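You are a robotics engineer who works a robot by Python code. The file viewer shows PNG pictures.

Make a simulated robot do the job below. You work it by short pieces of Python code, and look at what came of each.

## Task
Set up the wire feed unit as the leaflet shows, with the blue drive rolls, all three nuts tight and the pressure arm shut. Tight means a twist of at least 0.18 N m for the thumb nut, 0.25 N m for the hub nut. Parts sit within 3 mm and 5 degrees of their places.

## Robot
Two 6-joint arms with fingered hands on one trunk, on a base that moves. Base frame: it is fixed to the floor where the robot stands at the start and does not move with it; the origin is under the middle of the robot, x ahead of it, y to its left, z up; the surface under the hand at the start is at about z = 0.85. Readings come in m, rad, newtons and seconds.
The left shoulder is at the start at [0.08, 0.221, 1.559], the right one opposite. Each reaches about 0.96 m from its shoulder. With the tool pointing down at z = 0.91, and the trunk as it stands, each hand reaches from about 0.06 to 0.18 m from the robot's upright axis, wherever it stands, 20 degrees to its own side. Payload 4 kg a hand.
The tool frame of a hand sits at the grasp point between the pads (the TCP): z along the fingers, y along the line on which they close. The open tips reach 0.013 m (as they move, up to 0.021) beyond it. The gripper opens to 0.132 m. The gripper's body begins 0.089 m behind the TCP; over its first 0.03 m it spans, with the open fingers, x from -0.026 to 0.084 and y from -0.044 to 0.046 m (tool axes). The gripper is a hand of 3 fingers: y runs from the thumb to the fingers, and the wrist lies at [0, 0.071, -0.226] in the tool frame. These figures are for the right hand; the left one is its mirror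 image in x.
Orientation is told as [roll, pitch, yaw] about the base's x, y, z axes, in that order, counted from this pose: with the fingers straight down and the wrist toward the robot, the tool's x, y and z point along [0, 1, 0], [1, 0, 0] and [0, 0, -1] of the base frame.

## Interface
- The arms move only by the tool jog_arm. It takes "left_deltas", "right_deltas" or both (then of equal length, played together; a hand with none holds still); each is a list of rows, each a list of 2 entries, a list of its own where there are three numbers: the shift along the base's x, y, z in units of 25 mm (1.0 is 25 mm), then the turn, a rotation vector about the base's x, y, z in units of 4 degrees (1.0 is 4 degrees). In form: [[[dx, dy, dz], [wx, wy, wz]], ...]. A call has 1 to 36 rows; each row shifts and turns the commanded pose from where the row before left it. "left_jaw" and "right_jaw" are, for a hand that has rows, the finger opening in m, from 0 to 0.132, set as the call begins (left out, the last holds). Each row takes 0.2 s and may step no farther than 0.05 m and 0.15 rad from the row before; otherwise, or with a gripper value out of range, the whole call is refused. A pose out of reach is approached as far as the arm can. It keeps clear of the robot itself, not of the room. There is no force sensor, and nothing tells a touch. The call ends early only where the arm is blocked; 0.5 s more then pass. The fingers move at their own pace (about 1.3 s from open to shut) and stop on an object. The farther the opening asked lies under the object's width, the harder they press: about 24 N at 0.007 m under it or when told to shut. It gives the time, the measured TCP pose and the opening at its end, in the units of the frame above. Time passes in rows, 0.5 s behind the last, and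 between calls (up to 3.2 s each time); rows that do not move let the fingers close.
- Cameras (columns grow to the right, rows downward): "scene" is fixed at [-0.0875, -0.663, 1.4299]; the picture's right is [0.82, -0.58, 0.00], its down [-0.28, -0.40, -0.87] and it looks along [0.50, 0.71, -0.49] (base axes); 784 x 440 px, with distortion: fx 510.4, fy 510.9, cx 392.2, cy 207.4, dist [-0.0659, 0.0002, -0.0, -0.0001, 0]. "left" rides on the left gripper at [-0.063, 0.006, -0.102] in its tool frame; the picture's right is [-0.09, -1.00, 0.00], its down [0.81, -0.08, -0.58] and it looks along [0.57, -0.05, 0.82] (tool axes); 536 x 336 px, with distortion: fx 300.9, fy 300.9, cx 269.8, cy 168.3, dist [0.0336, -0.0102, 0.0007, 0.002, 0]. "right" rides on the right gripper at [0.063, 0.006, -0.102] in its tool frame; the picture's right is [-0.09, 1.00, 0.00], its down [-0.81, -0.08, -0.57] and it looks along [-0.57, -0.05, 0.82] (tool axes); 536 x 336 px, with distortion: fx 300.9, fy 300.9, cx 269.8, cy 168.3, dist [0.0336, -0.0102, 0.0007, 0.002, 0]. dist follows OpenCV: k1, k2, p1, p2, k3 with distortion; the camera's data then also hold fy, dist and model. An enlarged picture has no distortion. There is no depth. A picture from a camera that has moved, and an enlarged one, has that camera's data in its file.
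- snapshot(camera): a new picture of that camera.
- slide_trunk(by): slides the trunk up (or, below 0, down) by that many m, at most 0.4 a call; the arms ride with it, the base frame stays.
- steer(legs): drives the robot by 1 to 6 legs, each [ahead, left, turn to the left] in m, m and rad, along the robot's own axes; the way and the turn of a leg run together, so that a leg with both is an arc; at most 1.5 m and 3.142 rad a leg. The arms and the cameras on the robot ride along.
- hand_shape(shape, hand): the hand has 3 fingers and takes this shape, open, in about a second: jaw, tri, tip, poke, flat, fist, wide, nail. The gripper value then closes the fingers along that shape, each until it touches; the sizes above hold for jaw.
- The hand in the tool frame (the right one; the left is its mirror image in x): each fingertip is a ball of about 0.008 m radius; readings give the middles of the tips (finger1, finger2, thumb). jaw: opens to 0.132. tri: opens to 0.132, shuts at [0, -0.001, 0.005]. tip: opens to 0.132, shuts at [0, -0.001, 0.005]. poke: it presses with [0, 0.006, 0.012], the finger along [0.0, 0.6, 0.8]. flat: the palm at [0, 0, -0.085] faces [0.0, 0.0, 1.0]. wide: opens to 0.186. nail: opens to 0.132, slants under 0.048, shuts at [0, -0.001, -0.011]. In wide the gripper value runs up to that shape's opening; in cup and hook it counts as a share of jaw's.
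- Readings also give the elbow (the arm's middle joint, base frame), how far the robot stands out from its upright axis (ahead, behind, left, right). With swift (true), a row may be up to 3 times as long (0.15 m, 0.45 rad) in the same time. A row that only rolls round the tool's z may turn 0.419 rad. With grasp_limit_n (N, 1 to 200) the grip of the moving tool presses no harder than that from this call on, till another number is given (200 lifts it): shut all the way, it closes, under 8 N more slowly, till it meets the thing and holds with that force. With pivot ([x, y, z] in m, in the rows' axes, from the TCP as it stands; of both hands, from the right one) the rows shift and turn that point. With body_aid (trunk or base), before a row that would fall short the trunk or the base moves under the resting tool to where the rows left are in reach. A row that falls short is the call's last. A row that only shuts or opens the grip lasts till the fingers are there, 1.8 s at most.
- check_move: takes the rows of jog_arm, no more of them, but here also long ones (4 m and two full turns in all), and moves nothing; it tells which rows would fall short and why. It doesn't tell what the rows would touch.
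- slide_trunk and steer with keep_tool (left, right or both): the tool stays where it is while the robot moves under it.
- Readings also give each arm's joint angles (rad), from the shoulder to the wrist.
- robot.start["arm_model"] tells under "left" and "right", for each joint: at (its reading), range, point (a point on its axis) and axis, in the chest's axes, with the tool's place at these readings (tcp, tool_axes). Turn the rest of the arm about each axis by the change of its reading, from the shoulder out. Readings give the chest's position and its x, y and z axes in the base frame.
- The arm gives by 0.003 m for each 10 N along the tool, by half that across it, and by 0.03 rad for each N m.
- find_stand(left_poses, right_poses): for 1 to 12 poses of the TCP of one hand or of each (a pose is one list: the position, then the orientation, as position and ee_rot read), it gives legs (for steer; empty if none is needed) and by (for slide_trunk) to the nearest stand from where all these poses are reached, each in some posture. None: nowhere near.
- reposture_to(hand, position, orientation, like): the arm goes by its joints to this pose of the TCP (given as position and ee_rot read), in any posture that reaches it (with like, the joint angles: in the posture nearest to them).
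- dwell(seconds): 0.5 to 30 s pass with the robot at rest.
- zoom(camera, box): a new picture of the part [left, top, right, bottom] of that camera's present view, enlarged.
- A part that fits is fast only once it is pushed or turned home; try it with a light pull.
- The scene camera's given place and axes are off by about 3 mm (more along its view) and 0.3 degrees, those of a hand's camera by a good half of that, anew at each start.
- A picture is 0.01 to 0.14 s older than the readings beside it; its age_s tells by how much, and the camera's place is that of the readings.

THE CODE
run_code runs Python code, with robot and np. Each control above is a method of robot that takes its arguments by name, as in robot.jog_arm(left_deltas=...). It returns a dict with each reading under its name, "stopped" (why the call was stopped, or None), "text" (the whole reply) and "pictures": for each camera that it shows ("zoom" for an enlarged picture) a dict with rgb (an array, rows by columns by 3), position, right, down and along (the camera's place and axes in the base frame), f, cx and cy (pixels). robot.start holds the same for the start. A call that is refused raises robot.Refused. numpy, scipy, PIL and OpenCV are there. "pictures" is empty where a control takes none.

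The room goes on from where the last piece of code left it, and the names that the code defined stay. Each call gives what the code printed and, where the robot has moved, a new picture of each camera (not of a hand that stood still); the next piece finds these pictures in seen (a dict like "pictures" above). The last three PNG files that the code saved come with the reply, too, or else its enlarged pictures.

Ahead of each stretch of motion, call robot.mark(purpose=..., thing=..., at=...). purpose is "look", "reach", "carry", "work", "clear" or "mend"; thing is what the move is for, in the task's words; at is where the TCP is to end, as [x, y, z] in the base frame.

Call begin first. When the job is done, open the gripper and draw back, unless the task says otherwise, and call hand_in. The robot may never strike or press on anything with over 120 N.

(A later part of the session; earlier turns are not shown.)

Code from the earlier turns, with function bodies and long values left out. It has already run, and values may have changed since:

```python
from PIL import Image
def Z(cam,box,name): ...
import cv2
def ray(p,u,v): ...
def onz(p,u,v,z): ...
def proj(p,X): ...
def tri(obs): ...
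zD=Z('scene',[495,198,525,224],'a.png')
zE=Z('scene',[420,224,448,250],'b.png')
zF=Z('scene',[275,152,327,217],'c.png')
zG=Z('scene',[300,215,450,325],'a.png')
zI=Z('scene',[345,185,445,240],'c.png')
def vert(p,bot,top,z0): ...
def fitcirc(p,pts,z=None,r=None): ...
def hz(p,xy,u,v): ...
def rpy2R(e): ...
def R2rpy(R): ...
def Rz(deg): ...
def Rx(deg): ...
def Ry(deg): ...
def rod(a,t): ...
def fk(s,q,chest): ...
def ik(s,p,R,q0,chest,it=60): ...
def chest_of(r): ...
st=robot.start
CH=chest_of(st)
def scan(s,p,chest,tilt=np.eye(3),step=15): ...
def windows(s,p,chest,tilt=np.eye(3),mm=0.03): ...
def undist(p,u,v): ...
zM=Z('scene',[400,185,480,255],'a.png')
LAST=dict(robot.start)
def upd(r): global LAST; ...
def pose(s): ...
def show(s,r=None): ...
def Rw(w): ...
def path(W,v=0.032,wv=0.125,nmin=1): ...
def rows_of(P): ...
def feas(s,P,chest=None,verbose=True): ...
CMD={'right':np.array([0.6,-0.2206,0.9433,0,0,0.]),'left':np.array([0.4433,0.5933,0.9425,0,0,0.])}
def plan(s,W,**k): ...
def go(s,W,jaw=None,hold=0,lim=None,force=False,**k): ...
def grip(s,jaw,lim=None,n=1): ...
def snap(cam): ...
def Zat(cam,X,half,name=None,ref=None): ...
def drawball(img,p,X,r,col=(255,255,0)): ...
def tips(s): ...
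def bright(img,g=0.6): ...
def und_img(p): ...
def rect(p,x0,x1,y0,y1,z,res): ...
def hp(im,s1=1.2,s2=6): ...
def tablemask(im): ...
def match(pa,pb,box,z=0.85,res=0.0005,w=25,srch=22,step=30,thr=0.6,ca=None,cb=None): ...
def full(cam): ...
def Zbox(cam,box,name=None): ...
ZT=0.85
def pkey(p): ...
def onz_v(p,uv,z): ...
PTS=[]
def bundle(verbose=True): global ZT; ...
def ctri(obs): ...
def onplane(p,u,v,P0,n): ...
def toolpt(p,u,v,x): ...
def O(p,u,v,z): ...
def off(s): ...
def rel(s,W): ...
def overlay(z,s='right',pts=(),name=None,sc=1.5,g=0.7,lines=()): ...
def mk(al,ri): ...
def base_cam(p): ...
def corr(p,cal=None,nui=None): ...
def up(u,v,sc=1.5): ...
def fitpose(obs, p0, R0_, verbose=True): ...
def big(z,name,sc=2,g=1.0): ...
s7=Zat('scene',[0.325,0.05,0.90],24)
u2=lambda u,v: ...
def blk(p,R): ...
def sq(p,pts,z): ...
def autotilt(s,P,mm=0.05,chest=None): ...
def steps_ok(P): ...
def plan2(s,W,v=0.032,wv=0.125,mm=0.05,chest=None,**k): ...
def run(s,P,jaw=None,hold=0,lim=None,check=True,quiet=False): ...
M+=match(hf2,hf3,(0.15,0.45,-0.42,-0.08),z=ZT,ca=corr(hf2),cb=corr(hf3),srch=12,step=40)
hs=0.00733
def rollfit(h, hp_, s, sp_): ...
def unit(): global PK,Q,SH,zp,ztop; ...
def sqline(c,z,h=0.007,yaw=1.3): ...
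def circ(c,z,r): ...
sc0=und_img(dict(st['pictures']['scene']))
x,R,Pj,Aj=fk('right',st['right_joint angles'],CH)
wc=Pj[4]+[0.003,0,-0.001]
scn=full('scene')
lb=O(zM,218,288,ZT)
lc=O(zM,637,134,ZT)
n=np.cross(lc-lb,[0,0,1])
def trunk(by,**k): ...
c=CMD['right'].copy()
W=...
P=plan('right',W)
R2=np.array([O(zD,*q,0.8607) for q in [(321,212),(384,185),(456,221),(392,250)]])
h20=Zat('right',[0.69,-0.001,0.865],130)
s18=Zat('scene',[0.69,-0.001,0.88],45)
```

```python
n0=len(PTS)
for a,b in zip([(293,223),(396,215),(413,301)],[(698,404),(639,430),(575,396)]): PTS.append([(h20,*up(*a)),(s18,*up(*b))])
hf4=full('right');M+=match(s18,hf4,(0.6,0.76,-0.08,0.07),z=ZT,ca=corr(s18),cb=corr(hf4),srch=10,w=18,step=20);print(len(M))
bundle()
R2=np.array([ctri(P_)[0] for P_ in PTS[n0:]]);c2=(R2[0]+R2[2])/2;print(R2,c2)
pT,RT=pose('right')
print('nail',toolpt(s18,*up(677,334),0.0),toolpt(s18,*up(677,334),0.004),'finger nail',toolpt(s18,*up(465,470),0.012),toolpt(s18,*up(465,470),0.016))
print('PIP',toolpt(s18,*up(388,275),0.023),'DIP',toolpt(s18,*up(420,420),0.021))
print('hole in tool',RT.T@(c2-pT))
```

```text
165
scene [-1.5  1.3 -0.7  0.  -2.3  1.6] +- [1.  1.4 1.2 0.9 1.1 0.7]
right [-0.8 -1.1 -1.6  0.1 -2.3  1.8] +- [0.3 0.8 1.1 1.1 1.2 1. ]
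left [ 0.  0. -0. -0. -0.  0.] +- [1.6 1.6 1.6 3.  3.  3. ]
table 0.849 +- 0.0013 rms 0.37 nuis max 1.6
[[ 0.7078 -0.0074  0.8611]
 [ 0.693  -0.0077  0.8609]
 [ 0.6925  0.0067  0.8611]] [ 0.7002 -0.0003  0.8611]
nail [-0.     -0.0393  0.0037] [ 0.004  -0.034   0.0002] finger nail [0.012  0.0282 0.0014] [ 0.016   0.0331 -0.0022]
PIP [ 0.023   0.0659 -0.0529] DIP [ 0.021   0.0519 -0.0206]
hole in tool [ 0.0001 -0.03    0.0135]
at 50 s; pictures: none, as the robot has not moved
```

```python
robot.mark(purpose='work',thing='second blue drive roll, slid clear of the back upstand',at=[0.642,-0.0015,0.856])
W=rel('right',[[0.6702,-0.0015,0.863,182.7],[0.6702,-0.0015,0.8560,182.7]])
r=run('right',plan('right',W,v=0.007))
c=CMD['right'].copy();c[0]-=0.029
r=run('right',plan('right',[c],v=0.007))
h21=Zat('right',[0.66,-0.001,0.865],130);overlay(h21,name='a.png')
s19=Zat('scene',[0.67,-0.001,0.87],35);_=overlay(s19,name='b.png')
```

```text
right t 51.1 pos [ 0.6708 -0.0035  0.8568] rpy [   0.11    0.11 -177.45] open 0.0449 q [-0.39  0.61  0.    0.66 -0.38 -0.63 -2.56] chest [0.0034, 0.0031, 1.5096] stopped None
 err mm [-0.2 -1.3  0.4] deg [-0.11 -0.12 -0.15]
right t 52.9 pos [ 0.6422 -0.0018  0.858 ] rpy [   0.11    0.11 -177.56] open 0.0447 q [-0.41  0.48  0.    0.88 -0.36 -0.72 -2.58] chest [0.0037, 0.003, 1.5096] stopped None
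 err mm [0.2 0.4 1.6] deg [-0.11 -0.12 -0.26]
at 53 s; pictures: scene, right, a.png, b.png
```

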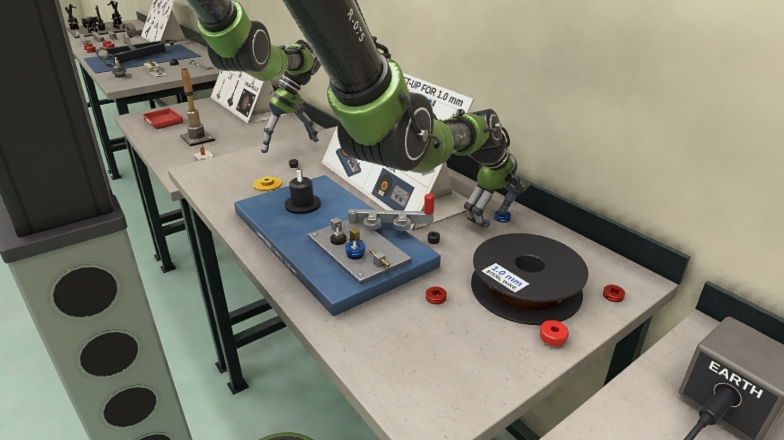

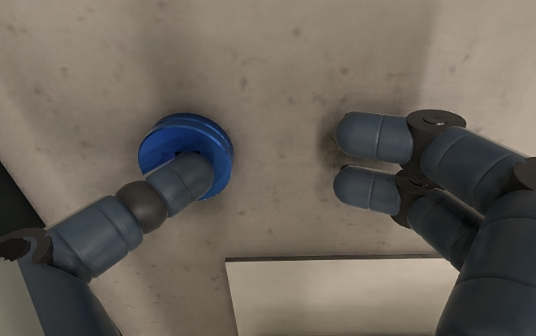

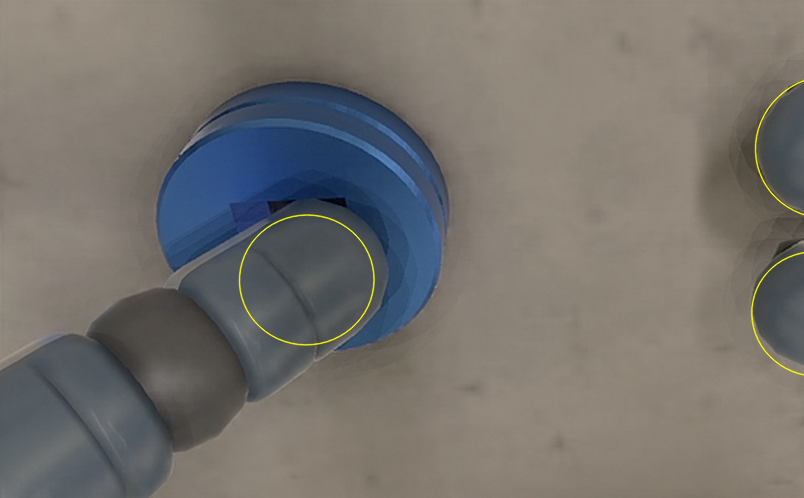

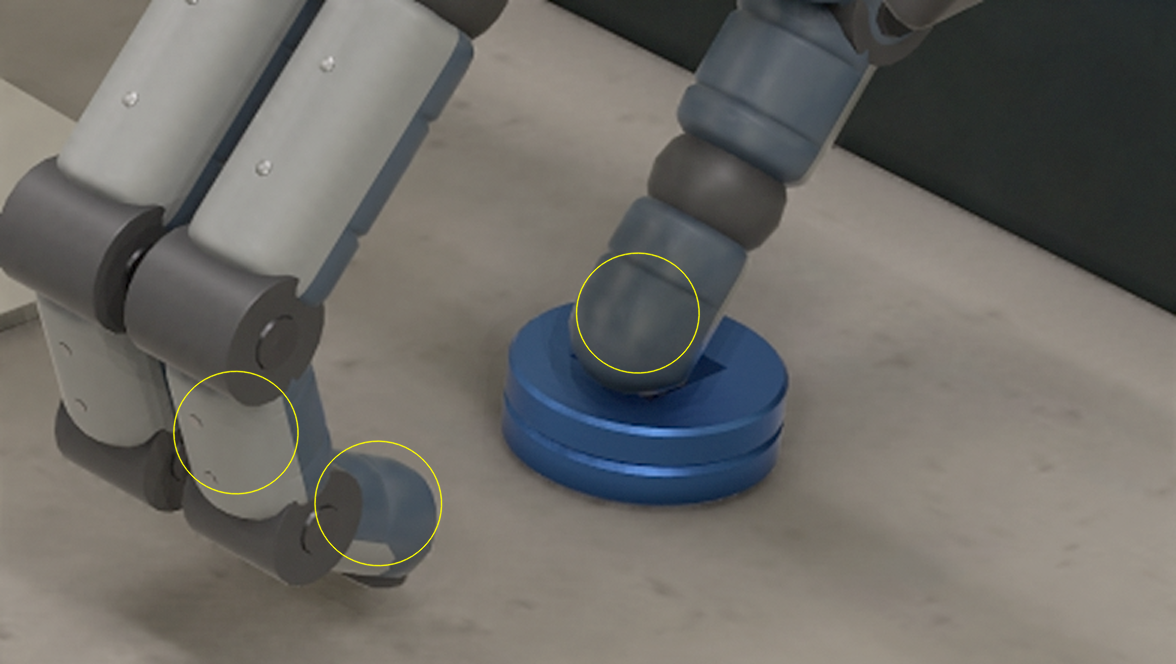

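```python
e1,e2=O(h21,*up(229,204),0.861),O(h21,*up(345,198),0.861);d=e1-e2;yw=np.degrees(np.arctan2(d[1],d[0]));c2=(e1+e2)/2+Rz(yw)@[0,hs,0]
print(e1,e2,yw,c2,O(s19,*up(726,368),0.861),fitcirc(corr(s19),[up(*q) for q in [(508,360),(530,320),(560,304),(740,320),(789,380),(750,420),(660,433),(570,415)]],z=0.8605))
```

```text
[ 0.6846 -0.0068  0.861 ] [ 0.6696 -0.007   0.861 ] 0.43123375380392615 [0.677  0.0004 0.861 ] [ 0.6841 -0.0081  0.861 ] (array([ 0.6772, -0.0007,  0.0185]), np.float64(0.0003372440663461755))
at 53 s; pictures: none, as the robot has not moved
```

```python
robot.mark(purpose='reach',thing='second blue drive roll',at=[0.677,0.0,0.848])
W=[[0.6425,-0.002,0.865,182.5],[0.658,-0.0015,0.869,182.2],[0.6755,-0.0006,0.865,182],[0.677,-0.0005,0.857,182],[0.677,-0.0005,0.8463,182]]
P=plan('right',W,v=0.009);print(P[:,:3]);r=run('right',P)
r=grip('right',0.0,lim=6)
pT,RT=pose('right')
h22=Zat('right',pT+[0,0,0.01],110);overlay(h22,name='a.png')
s20=Zat('scene',pT+[0,0,0.008],32);_=overlay(s20,name='b.png',sc=1.5)
```

```text
[[ 0.642  -0.0022  0.8564]
 [ 0.6421 -0.0021  0.8613]
 [ 0.644  -0.0019  0.8664]
 [ 0.6529 -0.0017  0.8686]
 [ 0.662  -0.0013  0.8688]
 [ 0.6713 -0.0008  0.8672]
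 [ 0.676  -0.0006  0.8638]
 [ 0.677  -0.0005  0.8552]
 [ 0.677  -0.0005  0.8491]
 [ 0.677  -0.0005  0.8463]]
right t 55.3 pos [0.6774 0.0002 0.848 ] rpy [   0.06    0.   -178.08] open 0.0455 q [-0.39  0.69  0.    0.48 -0.46 -0.55 -2.46] chest [0.0027, 0.0026, 1.5084] stopped None
 err mm [0.4 0.7 1.7] deg [-0.06 -0.   -0.08]
right t 56.2 pos [0.6787 0.0016 0.8483] rpy [   0.      0.4  -178.08] open 0.0309 q [-0.39  0.69  0.    0.48 -0.46 -0.54 -2.46] chest [0.0038, 0.0027, 1.5094] stopped None
 tips [[0.0116, 0.0225, -0.0098], [-0.0113, 0.0238, -0.0106], [0.0, -0.0248, -0.0118]]
at 56 s; pictures: scene, right, a.png, b.png
```

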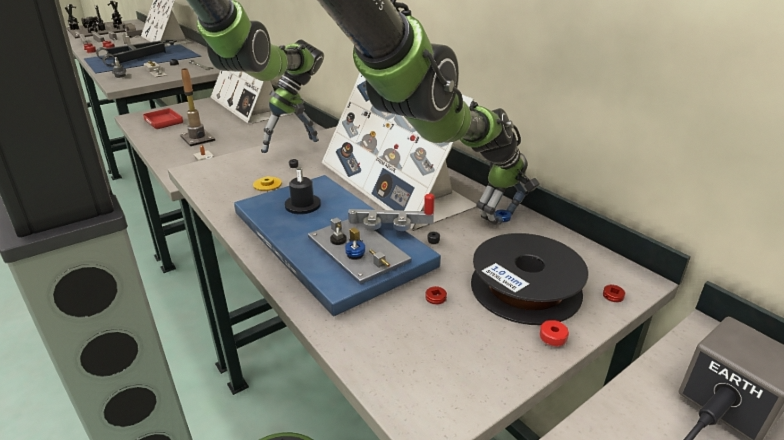

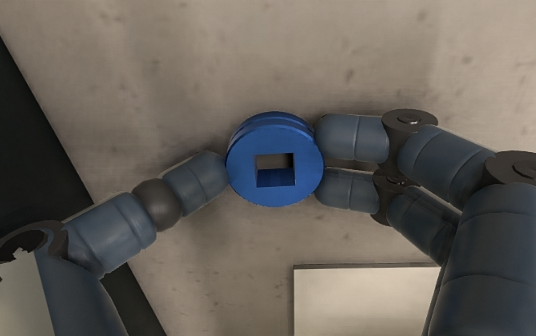

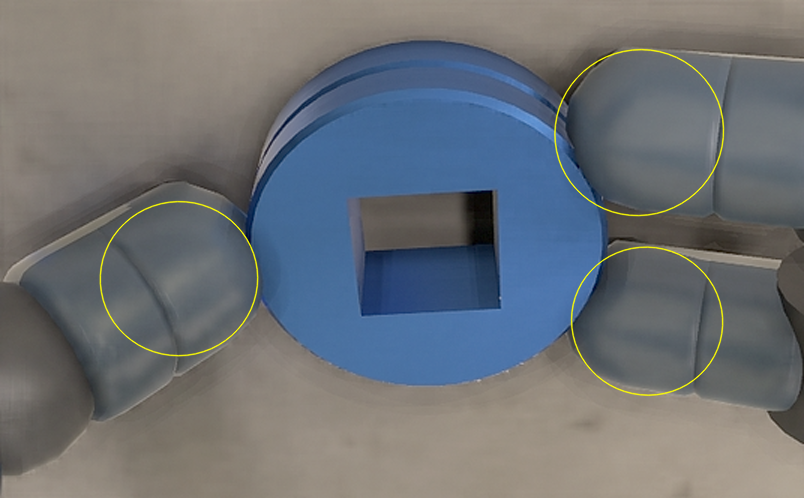

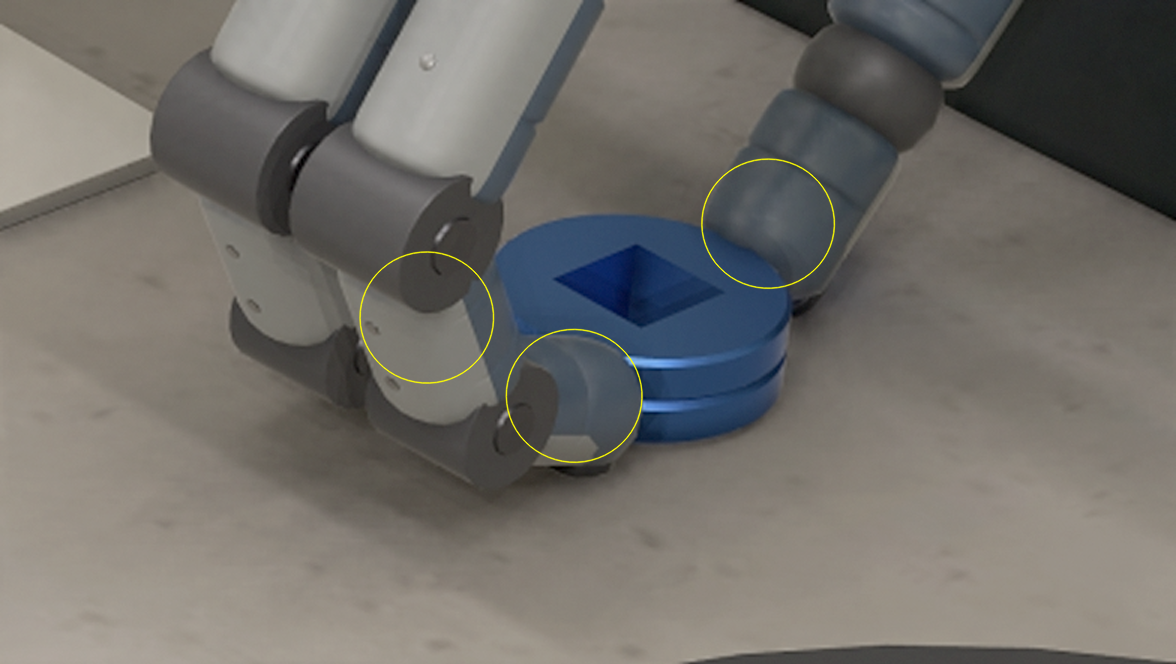

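```python
robot.mark(purpose='carry',thing='second blue drive roll',at=[0.304,0.078,0.897])
c=CMD['right'].copy();c[2]+=0.002
r=run('right',plan('right',[c]),hold=2,quiet=True)
c[2]+=0.012
r=run('right',plan('right',[c],v=0.005));print(LAST['right_fingertips'])
pT,RT=pose('right')
h22=Zat('right',pT+[0,0,0.01],110);overlay(h22,name='a.png')
s20=Zat('scene',pT+[0,0,0.008],32);_=overlay(s20,name='b.png',sc=1.5)
```

```text
right t 59.0 pos [ 0.6762 -0.0004  0.8602] rpy [   0.06   -0.06 -178.08] open 0.032 q [-0.39  0.62  0.    0.65 -0.39 -0.64 -2.54] chest [0.0049, 0.0026, 1.5088] stopped None
 err mm [-0.8  0.1 -0.1] deg [-0.06  0.06 -0.08]
[[0.0115, 0.0243, -0.0109], [-0.0114, 0.0234, -0.0111], [0.0005, -0.0239, -0.0131]]
at 59 s; pictures: scene, right, a.png, b.png
```

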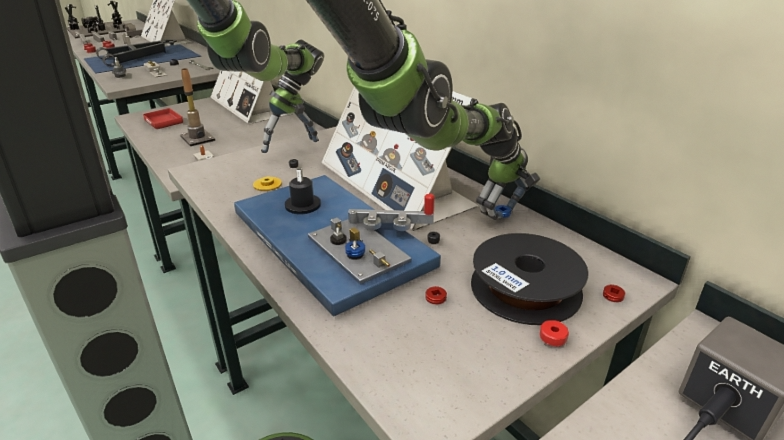

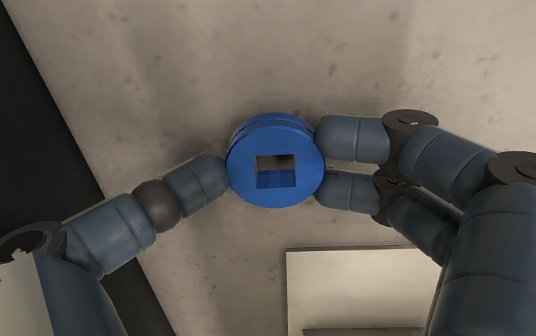

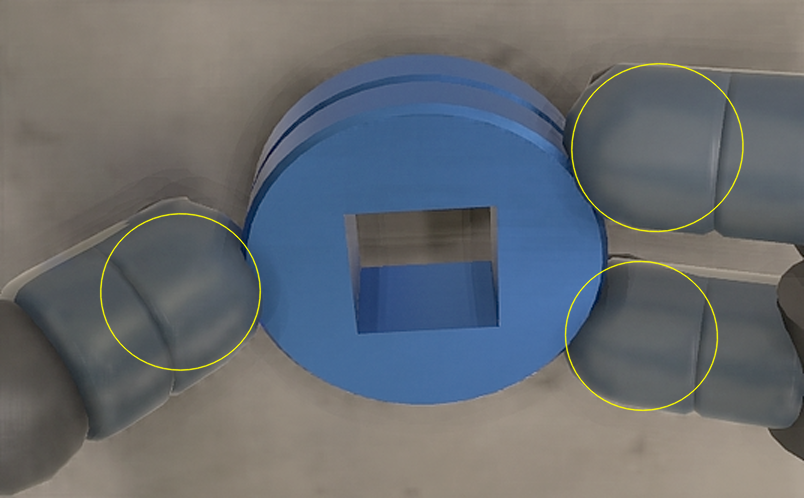

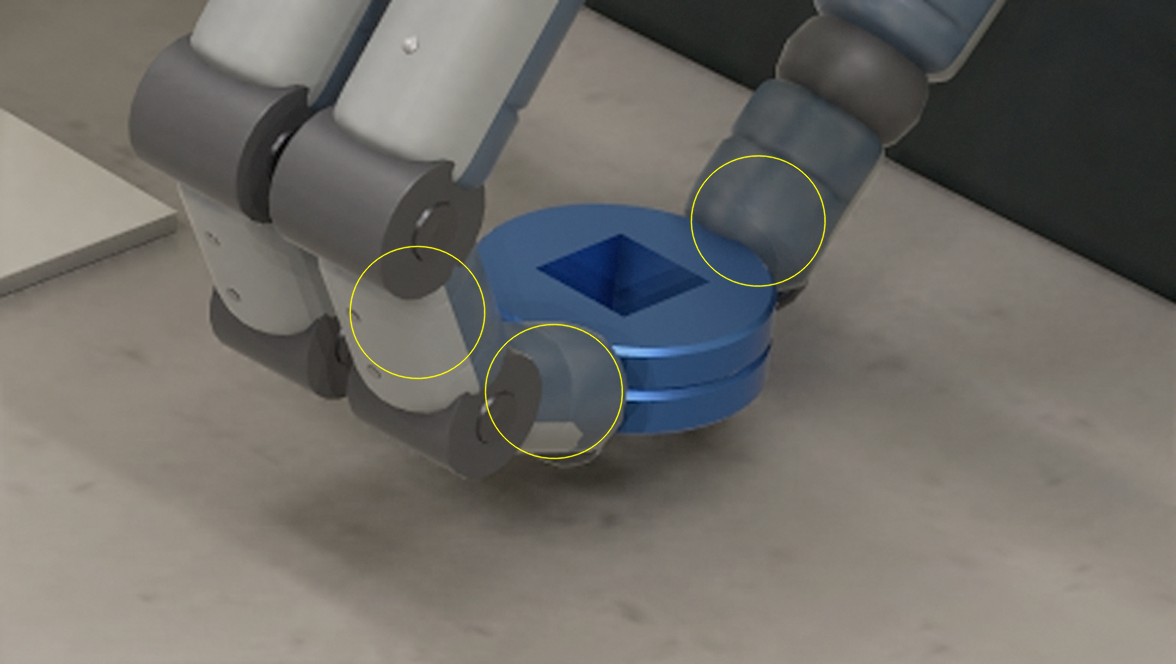

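```python
rt,rR=rollfit(h22,[up(344,214),up(496,206),up(499,326),up(357,334)],s20,[up(710,281),up(624,317),up(537,268),up(621,234)])
unit()
```

```text
res mm [0.17 0.12 0.09 0.09 0.17 0.15 0.09 0.12]
top [ 0.6751 -0.0016  0.8744] rpy [  -0.0597    0.2372 -179.867 ] in tool [ 0.0012  0.0011 -0.0142] [ 0.2945 -0.1142  1.7917]
posts [0.3212 0.1168 0.9094] [ 0.3248 -0.0332  0.9093] yaw 1.3636213034029583 plate 0.8888541524588416
gears [0.3048 0.0179 0.0157] [0.3036 0.0782 0.0156]
stud tops [0.3047 0.018  0.9187] [0.3036 0.0782 0.9185]
square near [array([0.2981, 0.0253, 0.8969]), array([0.298 , 0.0107, 0.8969]), array([0.312 , 0.0115, 0.8969])]
square far [array([0.2964, 0.0848, 0.8969]), array([0.2967, 0.0709, 0.8969]), array([0.3105, 0.0713, 0.8969])]
at 59 s; pictures: none, as the robot has not moved
```

```python
r=trunk(0.05)
FAR=np.array([0.3036,0.0782]);NEAR=np.array([0.3049,0.0180])
rt=np.array([0.0,0.001,-0.0127])
Wf=[0,0,0,183.1,-0.5,0.2];Rf=Rw(Wf)
pf=np.r_[FAR,0.911]-Rf@(rt+rR@[0,0,0.012]);print(pf)
o=np.array([0.0012,0.0005,-0.0004,0,0,0])
W=[np.array(w)+o for w in [[0.60,-0.02,0.94,182,0,0],[0.47,-0.04,0.955,182.5,0,0],[0.35,0.02,0.95,183,-0.5,0.2],[0.308,0.072,0.942,*Wf[3:]],[pf[0],pf[1],0.928,*Wf[3:]],[*pf,*Wf[3:]]]]
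P=plan('right',W,v=0.028);print(P[-7:]);r=run('right',P)
pT,RT=pose('right')
h23=Zat('right',pT+[0,0,0.002],120);overlay(h23,s=None,name='a.png',lines=[sqline(FAR,0.8968)],pts=[np.r_[FAR,0.9185]])
s21=Zat('scene',pT+[0,0,0.0],32);_=overlay(s21,s=None,name='b.png',sc=1.5,lines=[sqline(FAR,0.8968)],pts=[np.r_[FAR,0.9185]])
```

```text
right t 60.4 pos [ 0.6755 -0.0004  0.9109] rpy [   0.06   -0.17 -178.08] open 0.032 q [-0.39  0.62  0.    0.66 -0.39 -0.65 -2.55] chest [0.0049, 0.0035, 1.5569] stopped None
left t 60.4 pos [0.4436 0.5929 0.9424] rpy [-0.11  0.11 -0.06] open 0.1319 q [ 0.71  0.58  0.    0.82 -0.46 -1.93 -0.76] chest [0.0049, 0.0035, 1.5569] stopped None
[0.3045 0.0782 0.9103]
[[  0.3813  -0.0025   0.9517 182.8926  -0.4035   0.1614]
 [  0.3591   0.0142   0.9502 182.9758  -0.4911   0.1964]
 [  0.339    0.0324   0.9486 183.0342  -0.5      0.2   ]
 [  0.3202   0.056    0.946  183.0826  -0.5      0.2   ]
 [  0.3081   0.0744   0.9398 183.1     -0.5      0.2   ]
 [  0.3057   0.0787   0.9197 183.1     -0.5      0.2   ]
 [  0.3057   0.0787   0.9099 183.1     -0.5      0.2   ]]
right t 65.4 pos [0.3052 0.0793 0.9105] rpy [   0.34   -0.34 -177.1 ] open 0.0318 q [-1.09 -0.12  0.    1.68 -0.63 -1.23 -1.99] chest [0.0027, 0.0026, 1.5564] stopped None
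 err mm [-0.5  0.6  0.6] deg [-0.14 -0.16 -0.2 ]
at 65 s; pictures: scene, right, left, a.png, b.png
```

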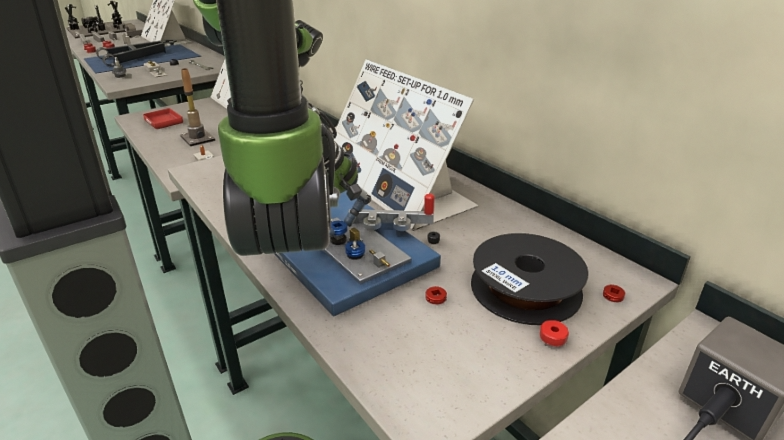

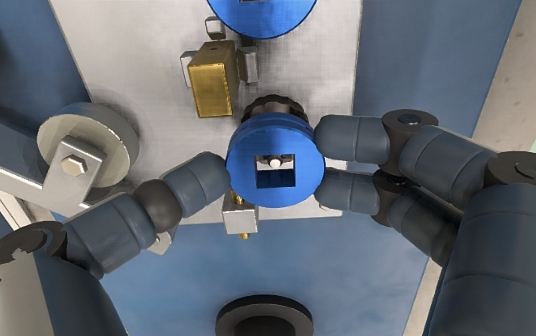

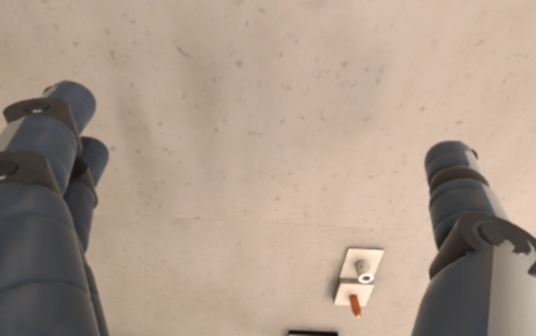

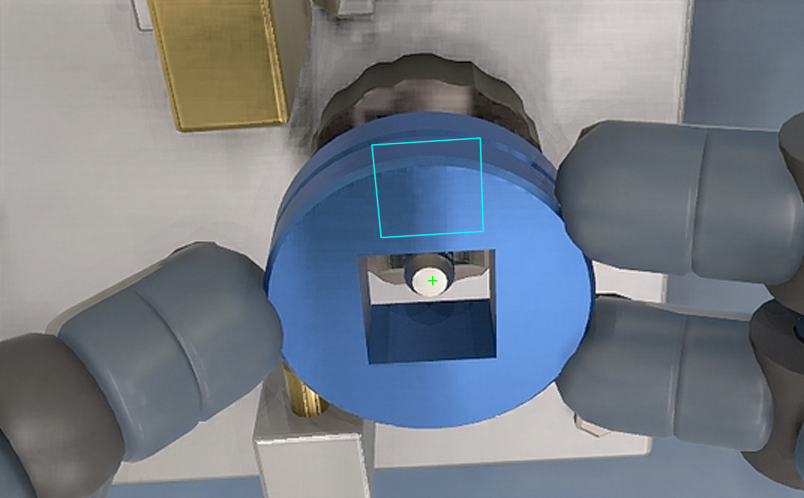

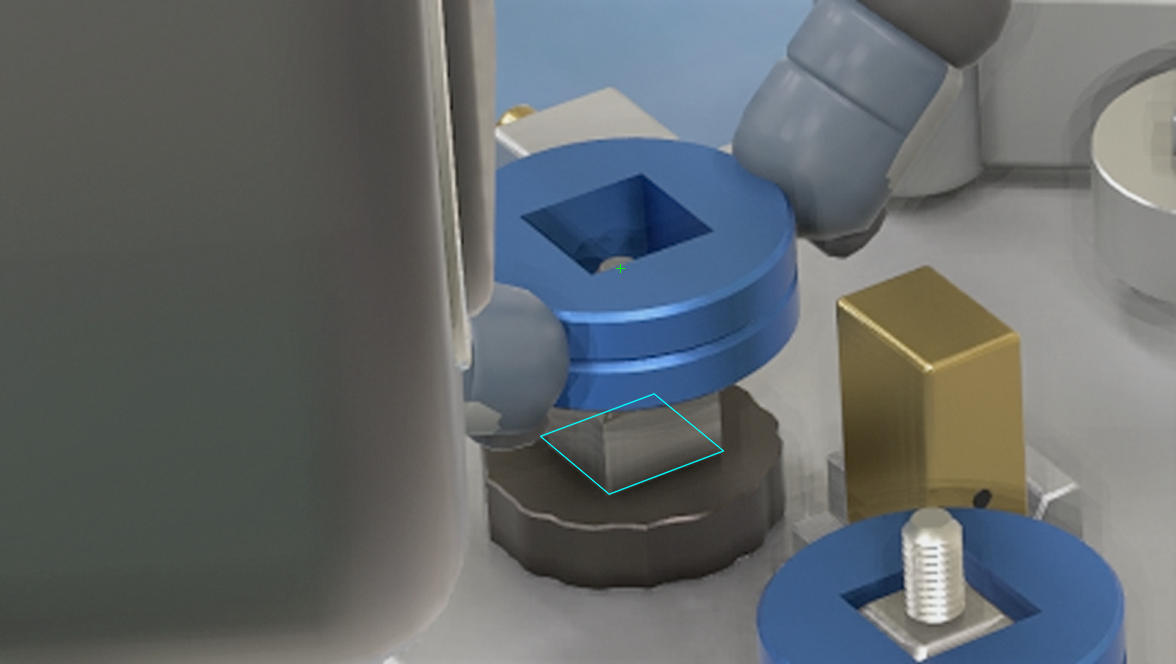

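```python
PTS.append([(h23,*up(429,282)),(s7,*up(258,74))])
bundle();print('stud',ctri(PTS[-1]))
rt,rR=rollfit(h23,[up(358,255),up(495,249),up(497,357),up(368,364)],s21,[up(713,230),up(593,274),up(520,216),up(642,174)])
pT,RT=pose('right');print('roll bottom',pT+RT@(rt+rR@[0,0,0.012]))
```

```text
scene [-1.5  1.3 -0.7  0.  -2.3  1.6] +- [1.  1.4 1.1 0.9 1.1 0.7]
right [-0.8 -1.1 -1.6  0.1 -2.3  1.8] +- [0.3 0.8 1.1 1.1 1.2 1. ]
left [-0.  0.  0. -0.  0.  0.] +- [1.6 1.6 1.6 3.  3.  3. ]
table 0.849 +- 0.0013 rms 0.36 nuis max 1.6
stud (array([0.3039, 0.0789, 0.9181]), [0.01, 0.01])
res mm [0.18 0.06 0.06 0.22 0.18 0.07 0.09 0.09]
top [0.304  0.0788 0.9235] rpy [   0.3859   -0.0709 -179.2004] in tool [ 0.0005  0.0014 -0.013 ] [0.2595 0.0345 2.1008]
roll bottom [0.3039 0.0787 0.9115]
at 65 s; pictures: none, as the robot has not moved
```

```python
c=CMD['right'].copy();c[1]-=0.0002;c[2]-=0.0158;c[3]+=0.4
r=run('right',plan('right',[c],v=0.003));print(LAST['right_fingertips'])
pT,RT=pose('right')
L=[sqline(FAR,0.9088,hs),circ(FAR,0.8975,0.018)]
h24=Zat('right',pT+[0,0,0.01],120);overlay(h24,s=None,name='a.png',lines=L)
s22=Zat('scene',pT+[0,0,0.008],32);_=overlay(s22,s=None,name='b.png',sc=1.5,lines=L)
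```

```text
right t 67.4 pos [0.3051 0.0796 0.8961] rpy [   0.34   -0.57 -176.59] open 0.0318 q [-1.09 -0.12  0.    1.63 -0.63 -1.19 -1.96] chest [0.0027, 0.0025, 1.5565] stopped None
 err mm [-0.6  1.1  2. ] deg [-0.15  0.06 -0.08]
[[0.0115, 0.0243, -0.0109], [-0.0114, 0.0234, -0.0111], [0.0005, -0.0239, -0.0131]]
at 67 s; pictures: scene, right, a.png, b.png
```

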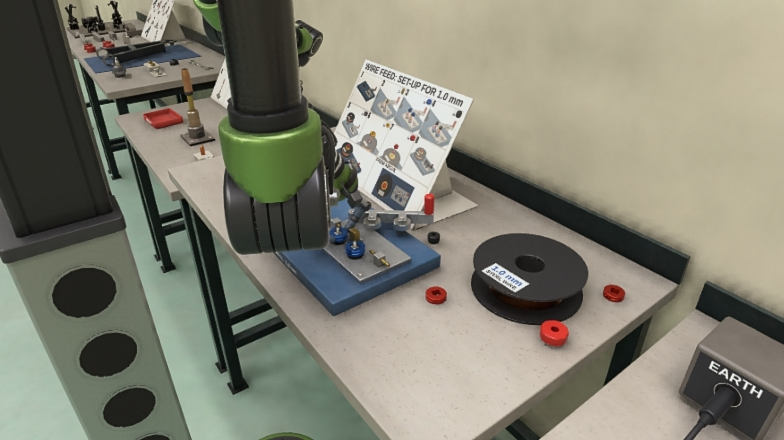

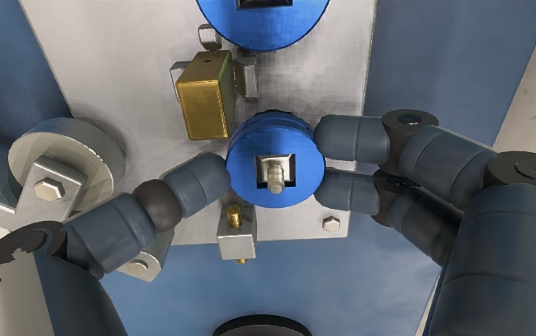

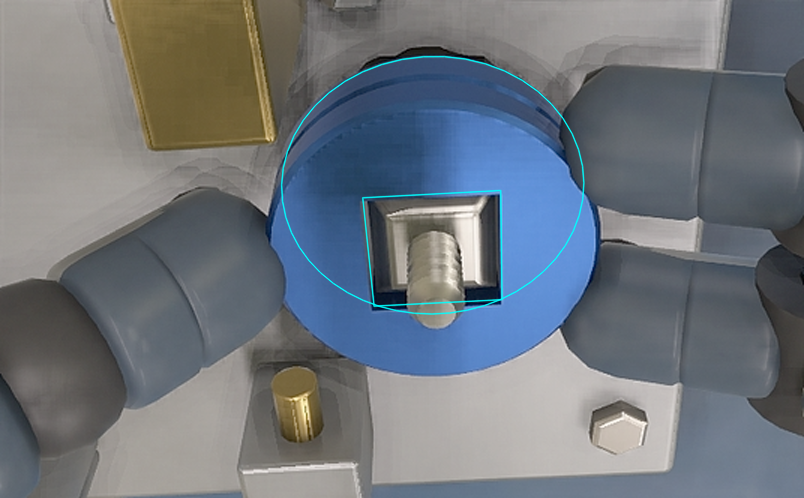

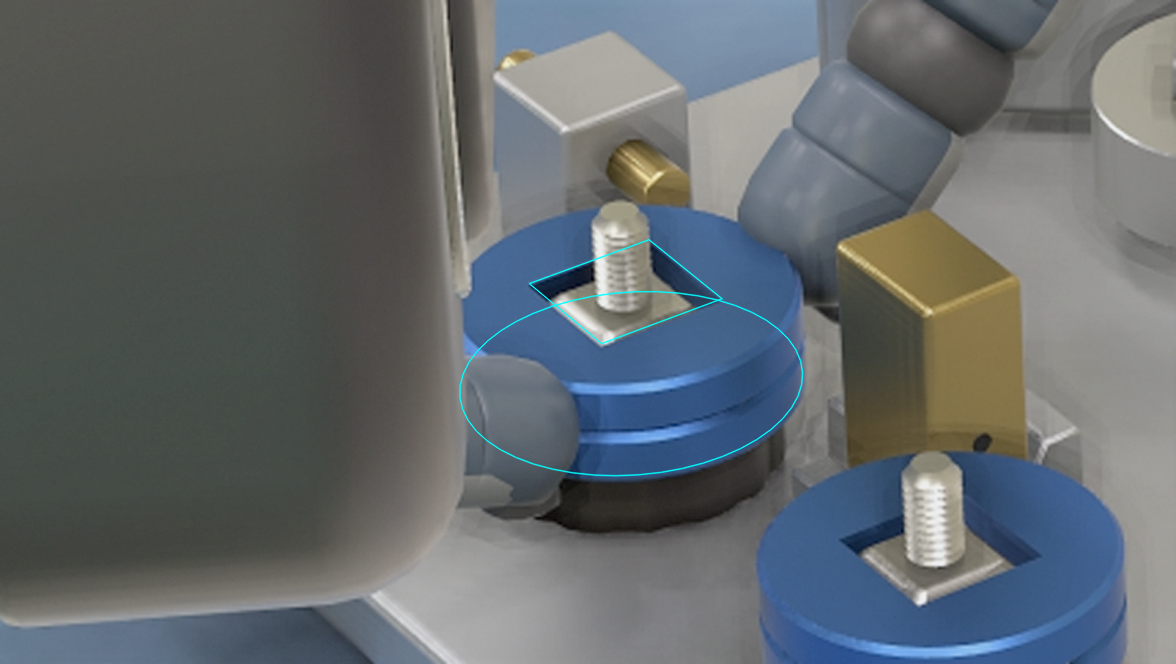

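```python
PV=ctri(PTS[16])[0];print('pivot pin',PV)
zt=hz(corr(zI),PV,61,214)[2];print('arm top',zt)
print('near edge',O(zI,96,221,zt),O(zI,620,233,zt),O(zI,694,236,zt),'far edge',O(zI,96,199,zt),O(zI,620,212,zt))
E=O(zI,694,236,zt);print('arm end bottom',hz(corr(zI),E,690,311))
Hb=O(zI,656,225,zt);print('handle',Hb,hz(corr(zI),Hb,662,86))
print('rollers',O(zI,211,258,zt+0.003),O(zI,447,263,zt+0.003))
print('slab',O(zG,654,207,ZT),O(zG,655,160,0.8808),O(zE,0,147,0.8808),O(zE,430,442,0.8808),vert(corr(zG),(654,207),(655,160),ZT))
print('nut1',O(zE,390,186,ZT+0.017),O(zE,387,286,ZT),fitcirc(corr(zE),[(308,288),(330,311),(385,324),(440,313),(465,288)],z=ZT))
pT,RT=np.array(st['right_position']),rpy2R(st['right_ee_rot'])
for q in [(203,490),(200,556),(140,505),(255,540)]: print(toolpt(sc0,520+(q[0]+.5)/4-.5,60+(q[1]+.5)/4-.5,0))
print('camera box',[toolpt(sc0,520+(q[0]+.5)/4-.5,60+(q[1]+.5)/4-.5,0.068) for q in [(95,445),(80,395),(130,385)]])
s23=Zat('scene',[0.49,0.015,0.87],22);big(s23,'a.png',1.5,0.6)
```

```text
pivot pin [0.3633 0.1199 0.9163]
arm top 0.9144395275841772
near edge [0.3683 0.1118 0.9144] [0.4749 0.0284 0.9144] [0.4894 0.0162 0.9144] far edge [0.3744 0.1216 0.9144] [0.4817 0.037  0.9144]
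arm end bottom [0.4893 0.0163 0.8919]
handle [0.485  0.0263 0.9144] [0.4852 0.0261 0.955 ]
rollers [0.3795 0.0744 0.9174] [0.4266 0.0378 0.9174]
slab [ 0.4461 -0.0609  0.849 ] [ 0.4411 -0.0655  0.8808] [0.4382 0.0373 0.8808] [ 0.4407 -0.0548  0.8808] (array([ 0.4461, -0.0609,  0.849 ]), array([ 0.4455, -0.0605,  0.8762]))
nut1 [0.4919 0.0152 0.866 ] [0.4919 0.015  0.849 ] (array([0.4927, 0.0164, 0.0116]), np.float64(0.00016678599135470235))
[-0.     -0.0238 -0.1142]
[-0.     -0.0172 -0.0817]
[-0.     -0.0639 -0.1191]
[-0.      0.0202 -0.0777]
camera box [array([ 0.068 , -0.0074, -0.1039]), array([ 0.068 , -0.0228, -0.1317]), array([ 0.068 ,  0.0103, -0.1279])]
at 67 s; pictures: a.png
```

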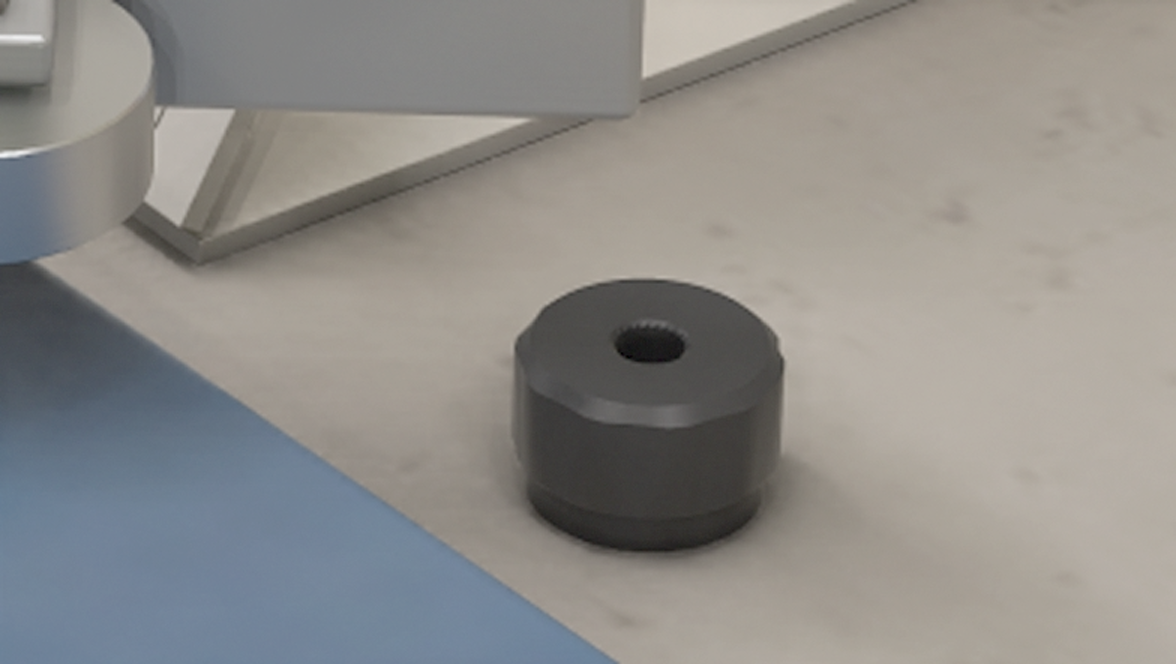

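```python
robot.mark(purpose='clear',thing='second blue drive roll',at=[0.305,0.075,0.95])
c=CMD['right'].copy();c[2]+=0.0012
r=run('right',plan('right',[c]),jaw=0.044,hold=1,quiet=True)
r=run('right',plan('right',[[c[0],c[1],0.92,183,0,0],[0.312,0.066,0.952,180,0,0]],v=0.016))
robot.mark(purpose='reach',thing='first thumb nut',at=[0.492,0.016,0.867])
r=upd(robot.hand_shape(shape='jaw',hand='right'))
N1=np.array([0.4925,0.016]);dv=np.array([np.cos(np.radians(-64)),np.sin(np.radians(-64))])
hv=N1+0.034*dv
W=[[0.37,0.0,0.965,150,0,0],[0.46,-0.06,0.955,95,0,2],[0.515,-0.055,0.925,45,0,6],[hv[0]+0.004,hv[1]-0.008,0.895,28,0,8],[hv[0],hv[1],0.880,26,0,8]]
P=plan2('right',W,v=0.028);feas('right',P);print(P.round(3))
print(robot.check_move(right_deltas=rows_of(P))['text'])
```

```text
right t 70.1 pos [0.3112 0.0645 0.9536] rpy [  0.17   0.17 179.85] open 0.0439 q [-1.07 -0.15  0.    1.82 -0.62 -1.34 -2.03] chest [0.0026, 0.0025, 1.5564] stopped None
 err mm [-0.8 -1.5  1.6] deg [-0.17 -0.17 -0.15]
n 25 margins [0.68, 0.65, 0.6, 0.56, 0.51, 0.46, 0.41, 0.37, 0.32, 0.27, 0.23, 0.18, 0.14, 0.11, 0.09, 0.08, 0.07, 0.06, 0.06, 0.06, 0.05, 0.05, 0.06, 0.08, 0.09, 0.14] q_end [-0.39  0.62  0.    0.54  0.07 -1.87 -0.12]
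[[  0.312   0.066   0.952 180.      0.      0.   ]
 [  0.319   0.057   0.954 176.678   0.      0.   ]
 [  0.332   0.041   0.958 170.033   0.      0.   ]
 [  0.345   0.025   0.962 163.39    0.      0.   ]
 [  0.358   0.012   0.964 156.747   0.      0.   ]
 [  0.37    0.      0.965 150.105   0.      0.   ]
 [  0.382  -0.01    0.965 143.464   0.      0.044]
 [  0.393  -0.02    0.964 136.822   0.      0.169]
 [  0.405  -0.03    0.963 130.18   -0.      0.362]
 [  0.417  -0.039   0.962 123.539  -0.003   0.611]
 [  0.428  -0.047   0.961 116.899  -0.04    0.902]
 [  0.438  -0.053   0.959 110.261  -0.298   1.223]
 [  0.448  -0.058   0.957 103.625  -1.313   1.559]
 [  0.457  -0.06    0.956  96.992  -3.681   1.899]
 [  0.466  -0.06    0.954  90.362  -7.115   2.251]
 [  0.476  -0.06    0.951  83.733 -10.49    2.665]
 [  0.486  -0.059   0.948  77.105 -13.036   3.137]
 [  0.495  -0.059   0.945  70.48  -14.647   3.66 ]
 [  0.503  -0.058   0.94   63.858 -15.515   4.226]
 [  0.51   -0.057   0.936  57.239 -16.      4.826]
 [  0.514  -0.056   0.93   50.625 -16.      5.452]
 [  0.515  -0.055   0.924  43.993 -16.      6.105]
 [  0.514  -0.044   0.915  36.626 -15.012   7.068]
 [  0.512  -0.028   0.902  29.994 -12.676   7.892]
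 [  0.51   -0.019   0.889  26.907  -8.43    8.   ]
 [  0.507  -0.015   0.88   26.      0.      8.   ]]
every row is in reach
right fingertips at the last pose, as now bent (base frame): [[0.564, 0.028, 0.877], [0.574, 0.007, 0.874], [0.439, -0.046, 0.877]]
at 71 s; pictures: scene, right
```

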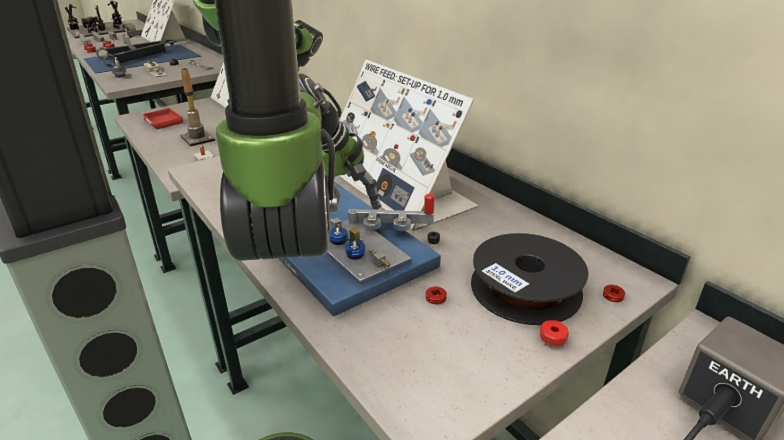

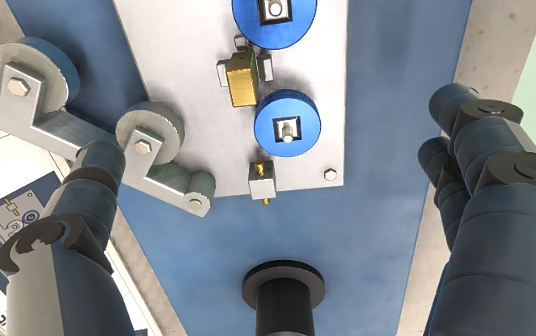

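```python
def handspheres(s,g,shape='jaw'):
    yt=g/2+0.008;S=[]
    def cap(a,b,r1,r2,n,nm):
        for t in np.linspace(0,1,n): S.append((*(np.array(a)*(1-t)+np.array(b)*t),r1*(1-t)+r2*t));NM.append(nm)
    NM=[]
    k=np.clip((yt-0.0293)/0.045,-1,1)
    for x,nm in ((0.012,'f+'),(-0.012,'f-')):
        tip=(x,yt,0.005);dip=(x,yt+0.015-0.013*k,-0.0134-0.005*k);pip=(x,0.0528+0.3*(yt-0.0293),-0.0465)
        cap(tip,dip,0.008,0.009,5,nm);cap(dip,pip,0.0095,0.011,6,nm+'mid');cap(pip,(x,0.031,-0.087),0.0115,0.011,6,nm+'prox')
        S.append((x,yt+0.003,0.0115,0.004));NM.append(nm+'nail')
    tip=(0,-yt,0.005);ip=(0,-yt-0.009+0.012*k,-0.0137);kn=(0,-0.053-0.25*(yt-0.03),-0.047)
    cap(tip,ip,0.009,0.0095,4,'th');cap(ip,kn,0.0095,0.012,6,'thmid');cap(kn,(0,-0.03,-0.09),0.012,0.012,6,'thprox');S.append((0,-yt-0.003,0.0115,0.004));NM.append('thnail')
    cap((0,-0.02,-0.114),(0,0.018,-0.116),0.03,0.03,4,'palm');cap((0.04,-0.005,-0.122),(0.07,0,-0.115),0.012,0.018,3,'cam');cap((-0.04,0.0,-0.115),(-0.04,0.02,-0.135),0.016,0.016,2,'box')
    cap((0,0.01,-0.15),(0,0.071,-0.226),0.036,0.05,5,'wrist')
    S=np.array(S)
    if s=='left': S[:,0]*=-1
    return S,NM
def sbox(X,c,h,R=np.eye(3)):
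    q=np.abs((X-c)@R)-h;return np.linalg.norm(np.maximum(q,0),axis=1)+np.minimum(q.max(1),0)
def scyl(X,c,r,z0,z1):
    q=np.c_[np.linalg.norm(X[:,:2]-c[:2],axis=1)-r,np.abs(X[:,2]-(z0+z1)/2)-(z1-z0)/2];return np.linalg.norm(np.maximum(q,0),axis=1)+np.minimum(q.max(1),0)
RU=Rz(1.35);ARM=[-38.0];SPOOL=[np.array([0.619,-0.1555,0.849])];HUB=np.array([0.3175,0.262])
def obstacles(X):
    d={'table':X[:,2]-0.849,'slab':sbox(X,np.array([0.321,0.153,0.865]),np.array([0.12,0.217,0.016]),RU),
       'plate':sbox(X,np.array([0.325,0.039,0.885]),np.array([0.057,0.094,0.004]),RU),
       'block':sbox(X,np.array([0.323,0.0481,0.9047]),np.array([0.006,0.009,0.016]),RU),
       'in':sbox(X,np.array([0.3212,0.1168,0.899]),np.array([0.008,0.008,0.0105]),RU),'out':sbox(X,np.array([0.3248,-0.0332,0.899]),np.array([0.008,0.008,0.0105]),RU),
       'tube':np.minimum(sbox(X,np.array([0.3248,-0.033,0.9026]),np.array([0.0025,0.029,0.0025]),RU),sbox(X,np.array([0.3212,0.1168,0.9026]),np.array([0.0025,0.016,0.0025]),RU)),
       'rollN':scyl(X,NEAR,0.018,0.889,0.909),'rollF':scyl(X,FAR,0.018,0.889,0.909),'studN':scyl(X,NEAR,0.003,0.9,0.9186),'studF':scyl(X,FAR,0.003,0.9,0.9186),
       'hub':np.minimum(scyl(X,HUB,0.024,0.88,0.941),scyl(X,HUB,0.005,0.88,0.971)),'spool':scyl(X,SPOOL[0],0.1,SPOOL[0][2],SPOOL[0][2]+0.055),
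       'upstand':sbox(X,np.array([0.775,0,0.88]),np.array([0.014,1,0.032])),'wall':0.79-X[:,0]}
    Ra=Rz(ARM[0]);p0=np.array([0.3633,0.1199,0])
    d['arm']=sbox(X,p0+Ra@[0.078,0,0]+[0,0,0.903],np.array([0.085,0.006,0.0115]),Ra)
    d['handle']=scyl(X,p0+Ra@[0.1537,0.001,0],0.0097,0.914,0.955)
    d['roller1']=scyl(X,p0+Ra@[0.0408,-0.026,0],0.018,0.897,0.913);d['roller2']=scyl(X,p0+Ra@[0.1004,-0.026,0],0.018,0.897,0.913)
    d['bracket']=np.minimum(sbox(X,p0+Ra@[0.0408,-0.017,0]+[0,0,0.914],np.array([0.008,0.017,0.004]),Ra),sbox(X,p0+Ra@[0.1004,-0.017,0]+[0,0,0.914],np.array([0.008,0.017,0.004]),Ra))
    d['leaflet']=sbox(X,np.array([0.5565,0.281,0.983]),np.array([0.005,0.21,0.153]),Rz(-1)@Ry(29))
    return d
def clear(s,P,g,skip=(),verbose=True):
    S,NM=handspheres(s,g);worst={}
    for i,w in enumerate(P):
        X=np.array(w[:3])+S[:,:3]@Rw(w).T
        for k,v in obstacles(X).items():
            if k in skip: continue
            v=v-S[:,3];j=v.argmin()
            if k not in worst or v[j]<worst[k][0]: worst[k]=(v[j],i,NM[j])
    o=sorted(worst.items(),key=lambda kv:kv[1][0])[:5]
    if verbose: print(' clear:',[(k,round(float(v[0])*1000,1),v[1],v[2]) for k,v in o])
    return o[0][1][0]
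for psi in (10,20,26,32,40):
  for b in (4,8): print(psi,b,end='');clear('right',[[*N1,0.8667,psi,0,b]],0.036,skip=('table',))
W=[[0.38,-0.005,0.955,150,0,0],[0.47,-0.055,0.935,100,0,2],[0.522,-0.045,0.903,55,0,6],[hv[0]+0.005,hv[1]-0.008,0.888,32,0,8],[hv[0],hv[1],0.878,26,0,8]]
P=plan2('right',W,v=0.028,mm=0.025);feas('right',P);print(P[:,4].round(0));clear('right',P[6:],0.038);clear('right',P[:6],0.1)
```

```text
10 4 clear: [('handle', -2.2, 0, 'palm'), ('slab', 1.5, 0, 'thmid'), ('roller2', 7.2, 0, 'thmid'), ('bracket', 14.6, 0, 'thmid'), ('arm', 16.6, 0, 'th')]
10 8 clear: [('handle', 0.7, 0, 'palm'), ('slab', 1.6, 0, 'thmid'), ('roller2', 10.4, 0, 'thmid'), ('arm', 17.2, 0, 'th'), ('bracket', 17.7, 0, 'thmid')]
20 4 clear: [('handle', -1.8, 0, 'palm'), ('slab', 3.1, 0, 'thmid'), ('leaflet', 8.5, 0, 'wrist'), ('roller2', 16.3, 0, 'thmid'), ('arm', 20.0, 0, 'th')]
20 8 clear: [('handle', 1.3, 0, 'palm'), ('slab', 3.4, 0, 'thmid'), ('leaflet', 17.6, 0, 'wrist'), ('roller2', 19.4, 0, 'thmid'), ('arm', 20.5, 0, 'th')]
26 4 clear: [('handle', -1.6, 0, 'palm'), ('leaflet', 3.8, 0, 'wrist'), ('slab', 4.6, 0, 'thmid'), ('arm', 21.6, 0, 'th'), ('roller2', 21.7, 0, 'thmid')]
26 8 clear: [('handle', 1.6, 0, 'palm'), ('slab', 5.1, 0, 'thmid'), ('leaflet', 10.5, 0, 'wrist'), ('arm', 22.0, 0, 'th'), ('roller2', 24.3, 0, 'thmid')]
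32 4 clear: [('handle', -1.4, 0, 'palm'), ('leaflet', 0.6, 0, 'wrist'), ('slab', 6.4, 0, 'thmid'), ('arm', 22.9, 0, 'th'), ('roller2', 26.7, 0, 'thmid')]
32 8 clear: [('handle', 1.9, 0, 'palm'), ('leaflet', 4.2, 0, 'wrist'), ('slab', 7.1, 0, 'thmid'), ('arm', 23.0, 0, 'th'), ('roller2', 28.8, 0, 'thmid')]
40 4 clear: [('handle', -1.1, 0, 'palm'), ('leaflet', -1.1, 0, 'wrist'), ('slab', 9.5, 0, 'thmid'), ('arm', 23.9, 0, 'th'), ('roller2', 32.8, 0, 'thmid')]
40 8 clear: [('leaflet', -2.4, 0, 'wrist'), ('handle', 2.1, 0, 'palm'), ('slab', 10.3, 0, 'thmid'), ('arm', 24.0, 0, 'th'), ('roller2', 34.7, 0, 'thmid')]
n 24 margins [0.68, 0.66, 0.62, 0.58, 0.54, 0.5, 0.45, 0.41, 0.36, 0.31, 0.27, 0.22, 0.18, 0.14, 0.11, 0.08, 0.07, 0.07, 0.07, 0.08, 0.08, 0.09, 0.1, 0.13, 0.15] q_end [-0.39  0.63  0.    0.52  0.07 -1.85 -0.12]
[0. 0. 0. 0. 0. 0. 0. 0. 0. 0. 0. 0. 0. 0. 0. 0. 0. 0. 0. 0. 0. 0. 0. 0.
 0.]
 clear: [('handle', 11.6, 9, 'f+mid'), ('table', 11.9, 18, 'f-nail'), ('slab', 22.2, 18, 'th'), ('arm', 23.6, 9, 'f+mid'), ('spool', 30.7, 12, 'th')]
 clear: [('bracket', 18.6, 0, 'thnail'), ('block', 18.8, 4, 'f-nail'), ('studN', 20.9, 4, 'f+nail'), ('roller1', 23.5, 0, 'thnail'), ('roller2', 28.7, 2, 'thnail')]
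at 71 s; pictures: none, as the robot has not moved
```

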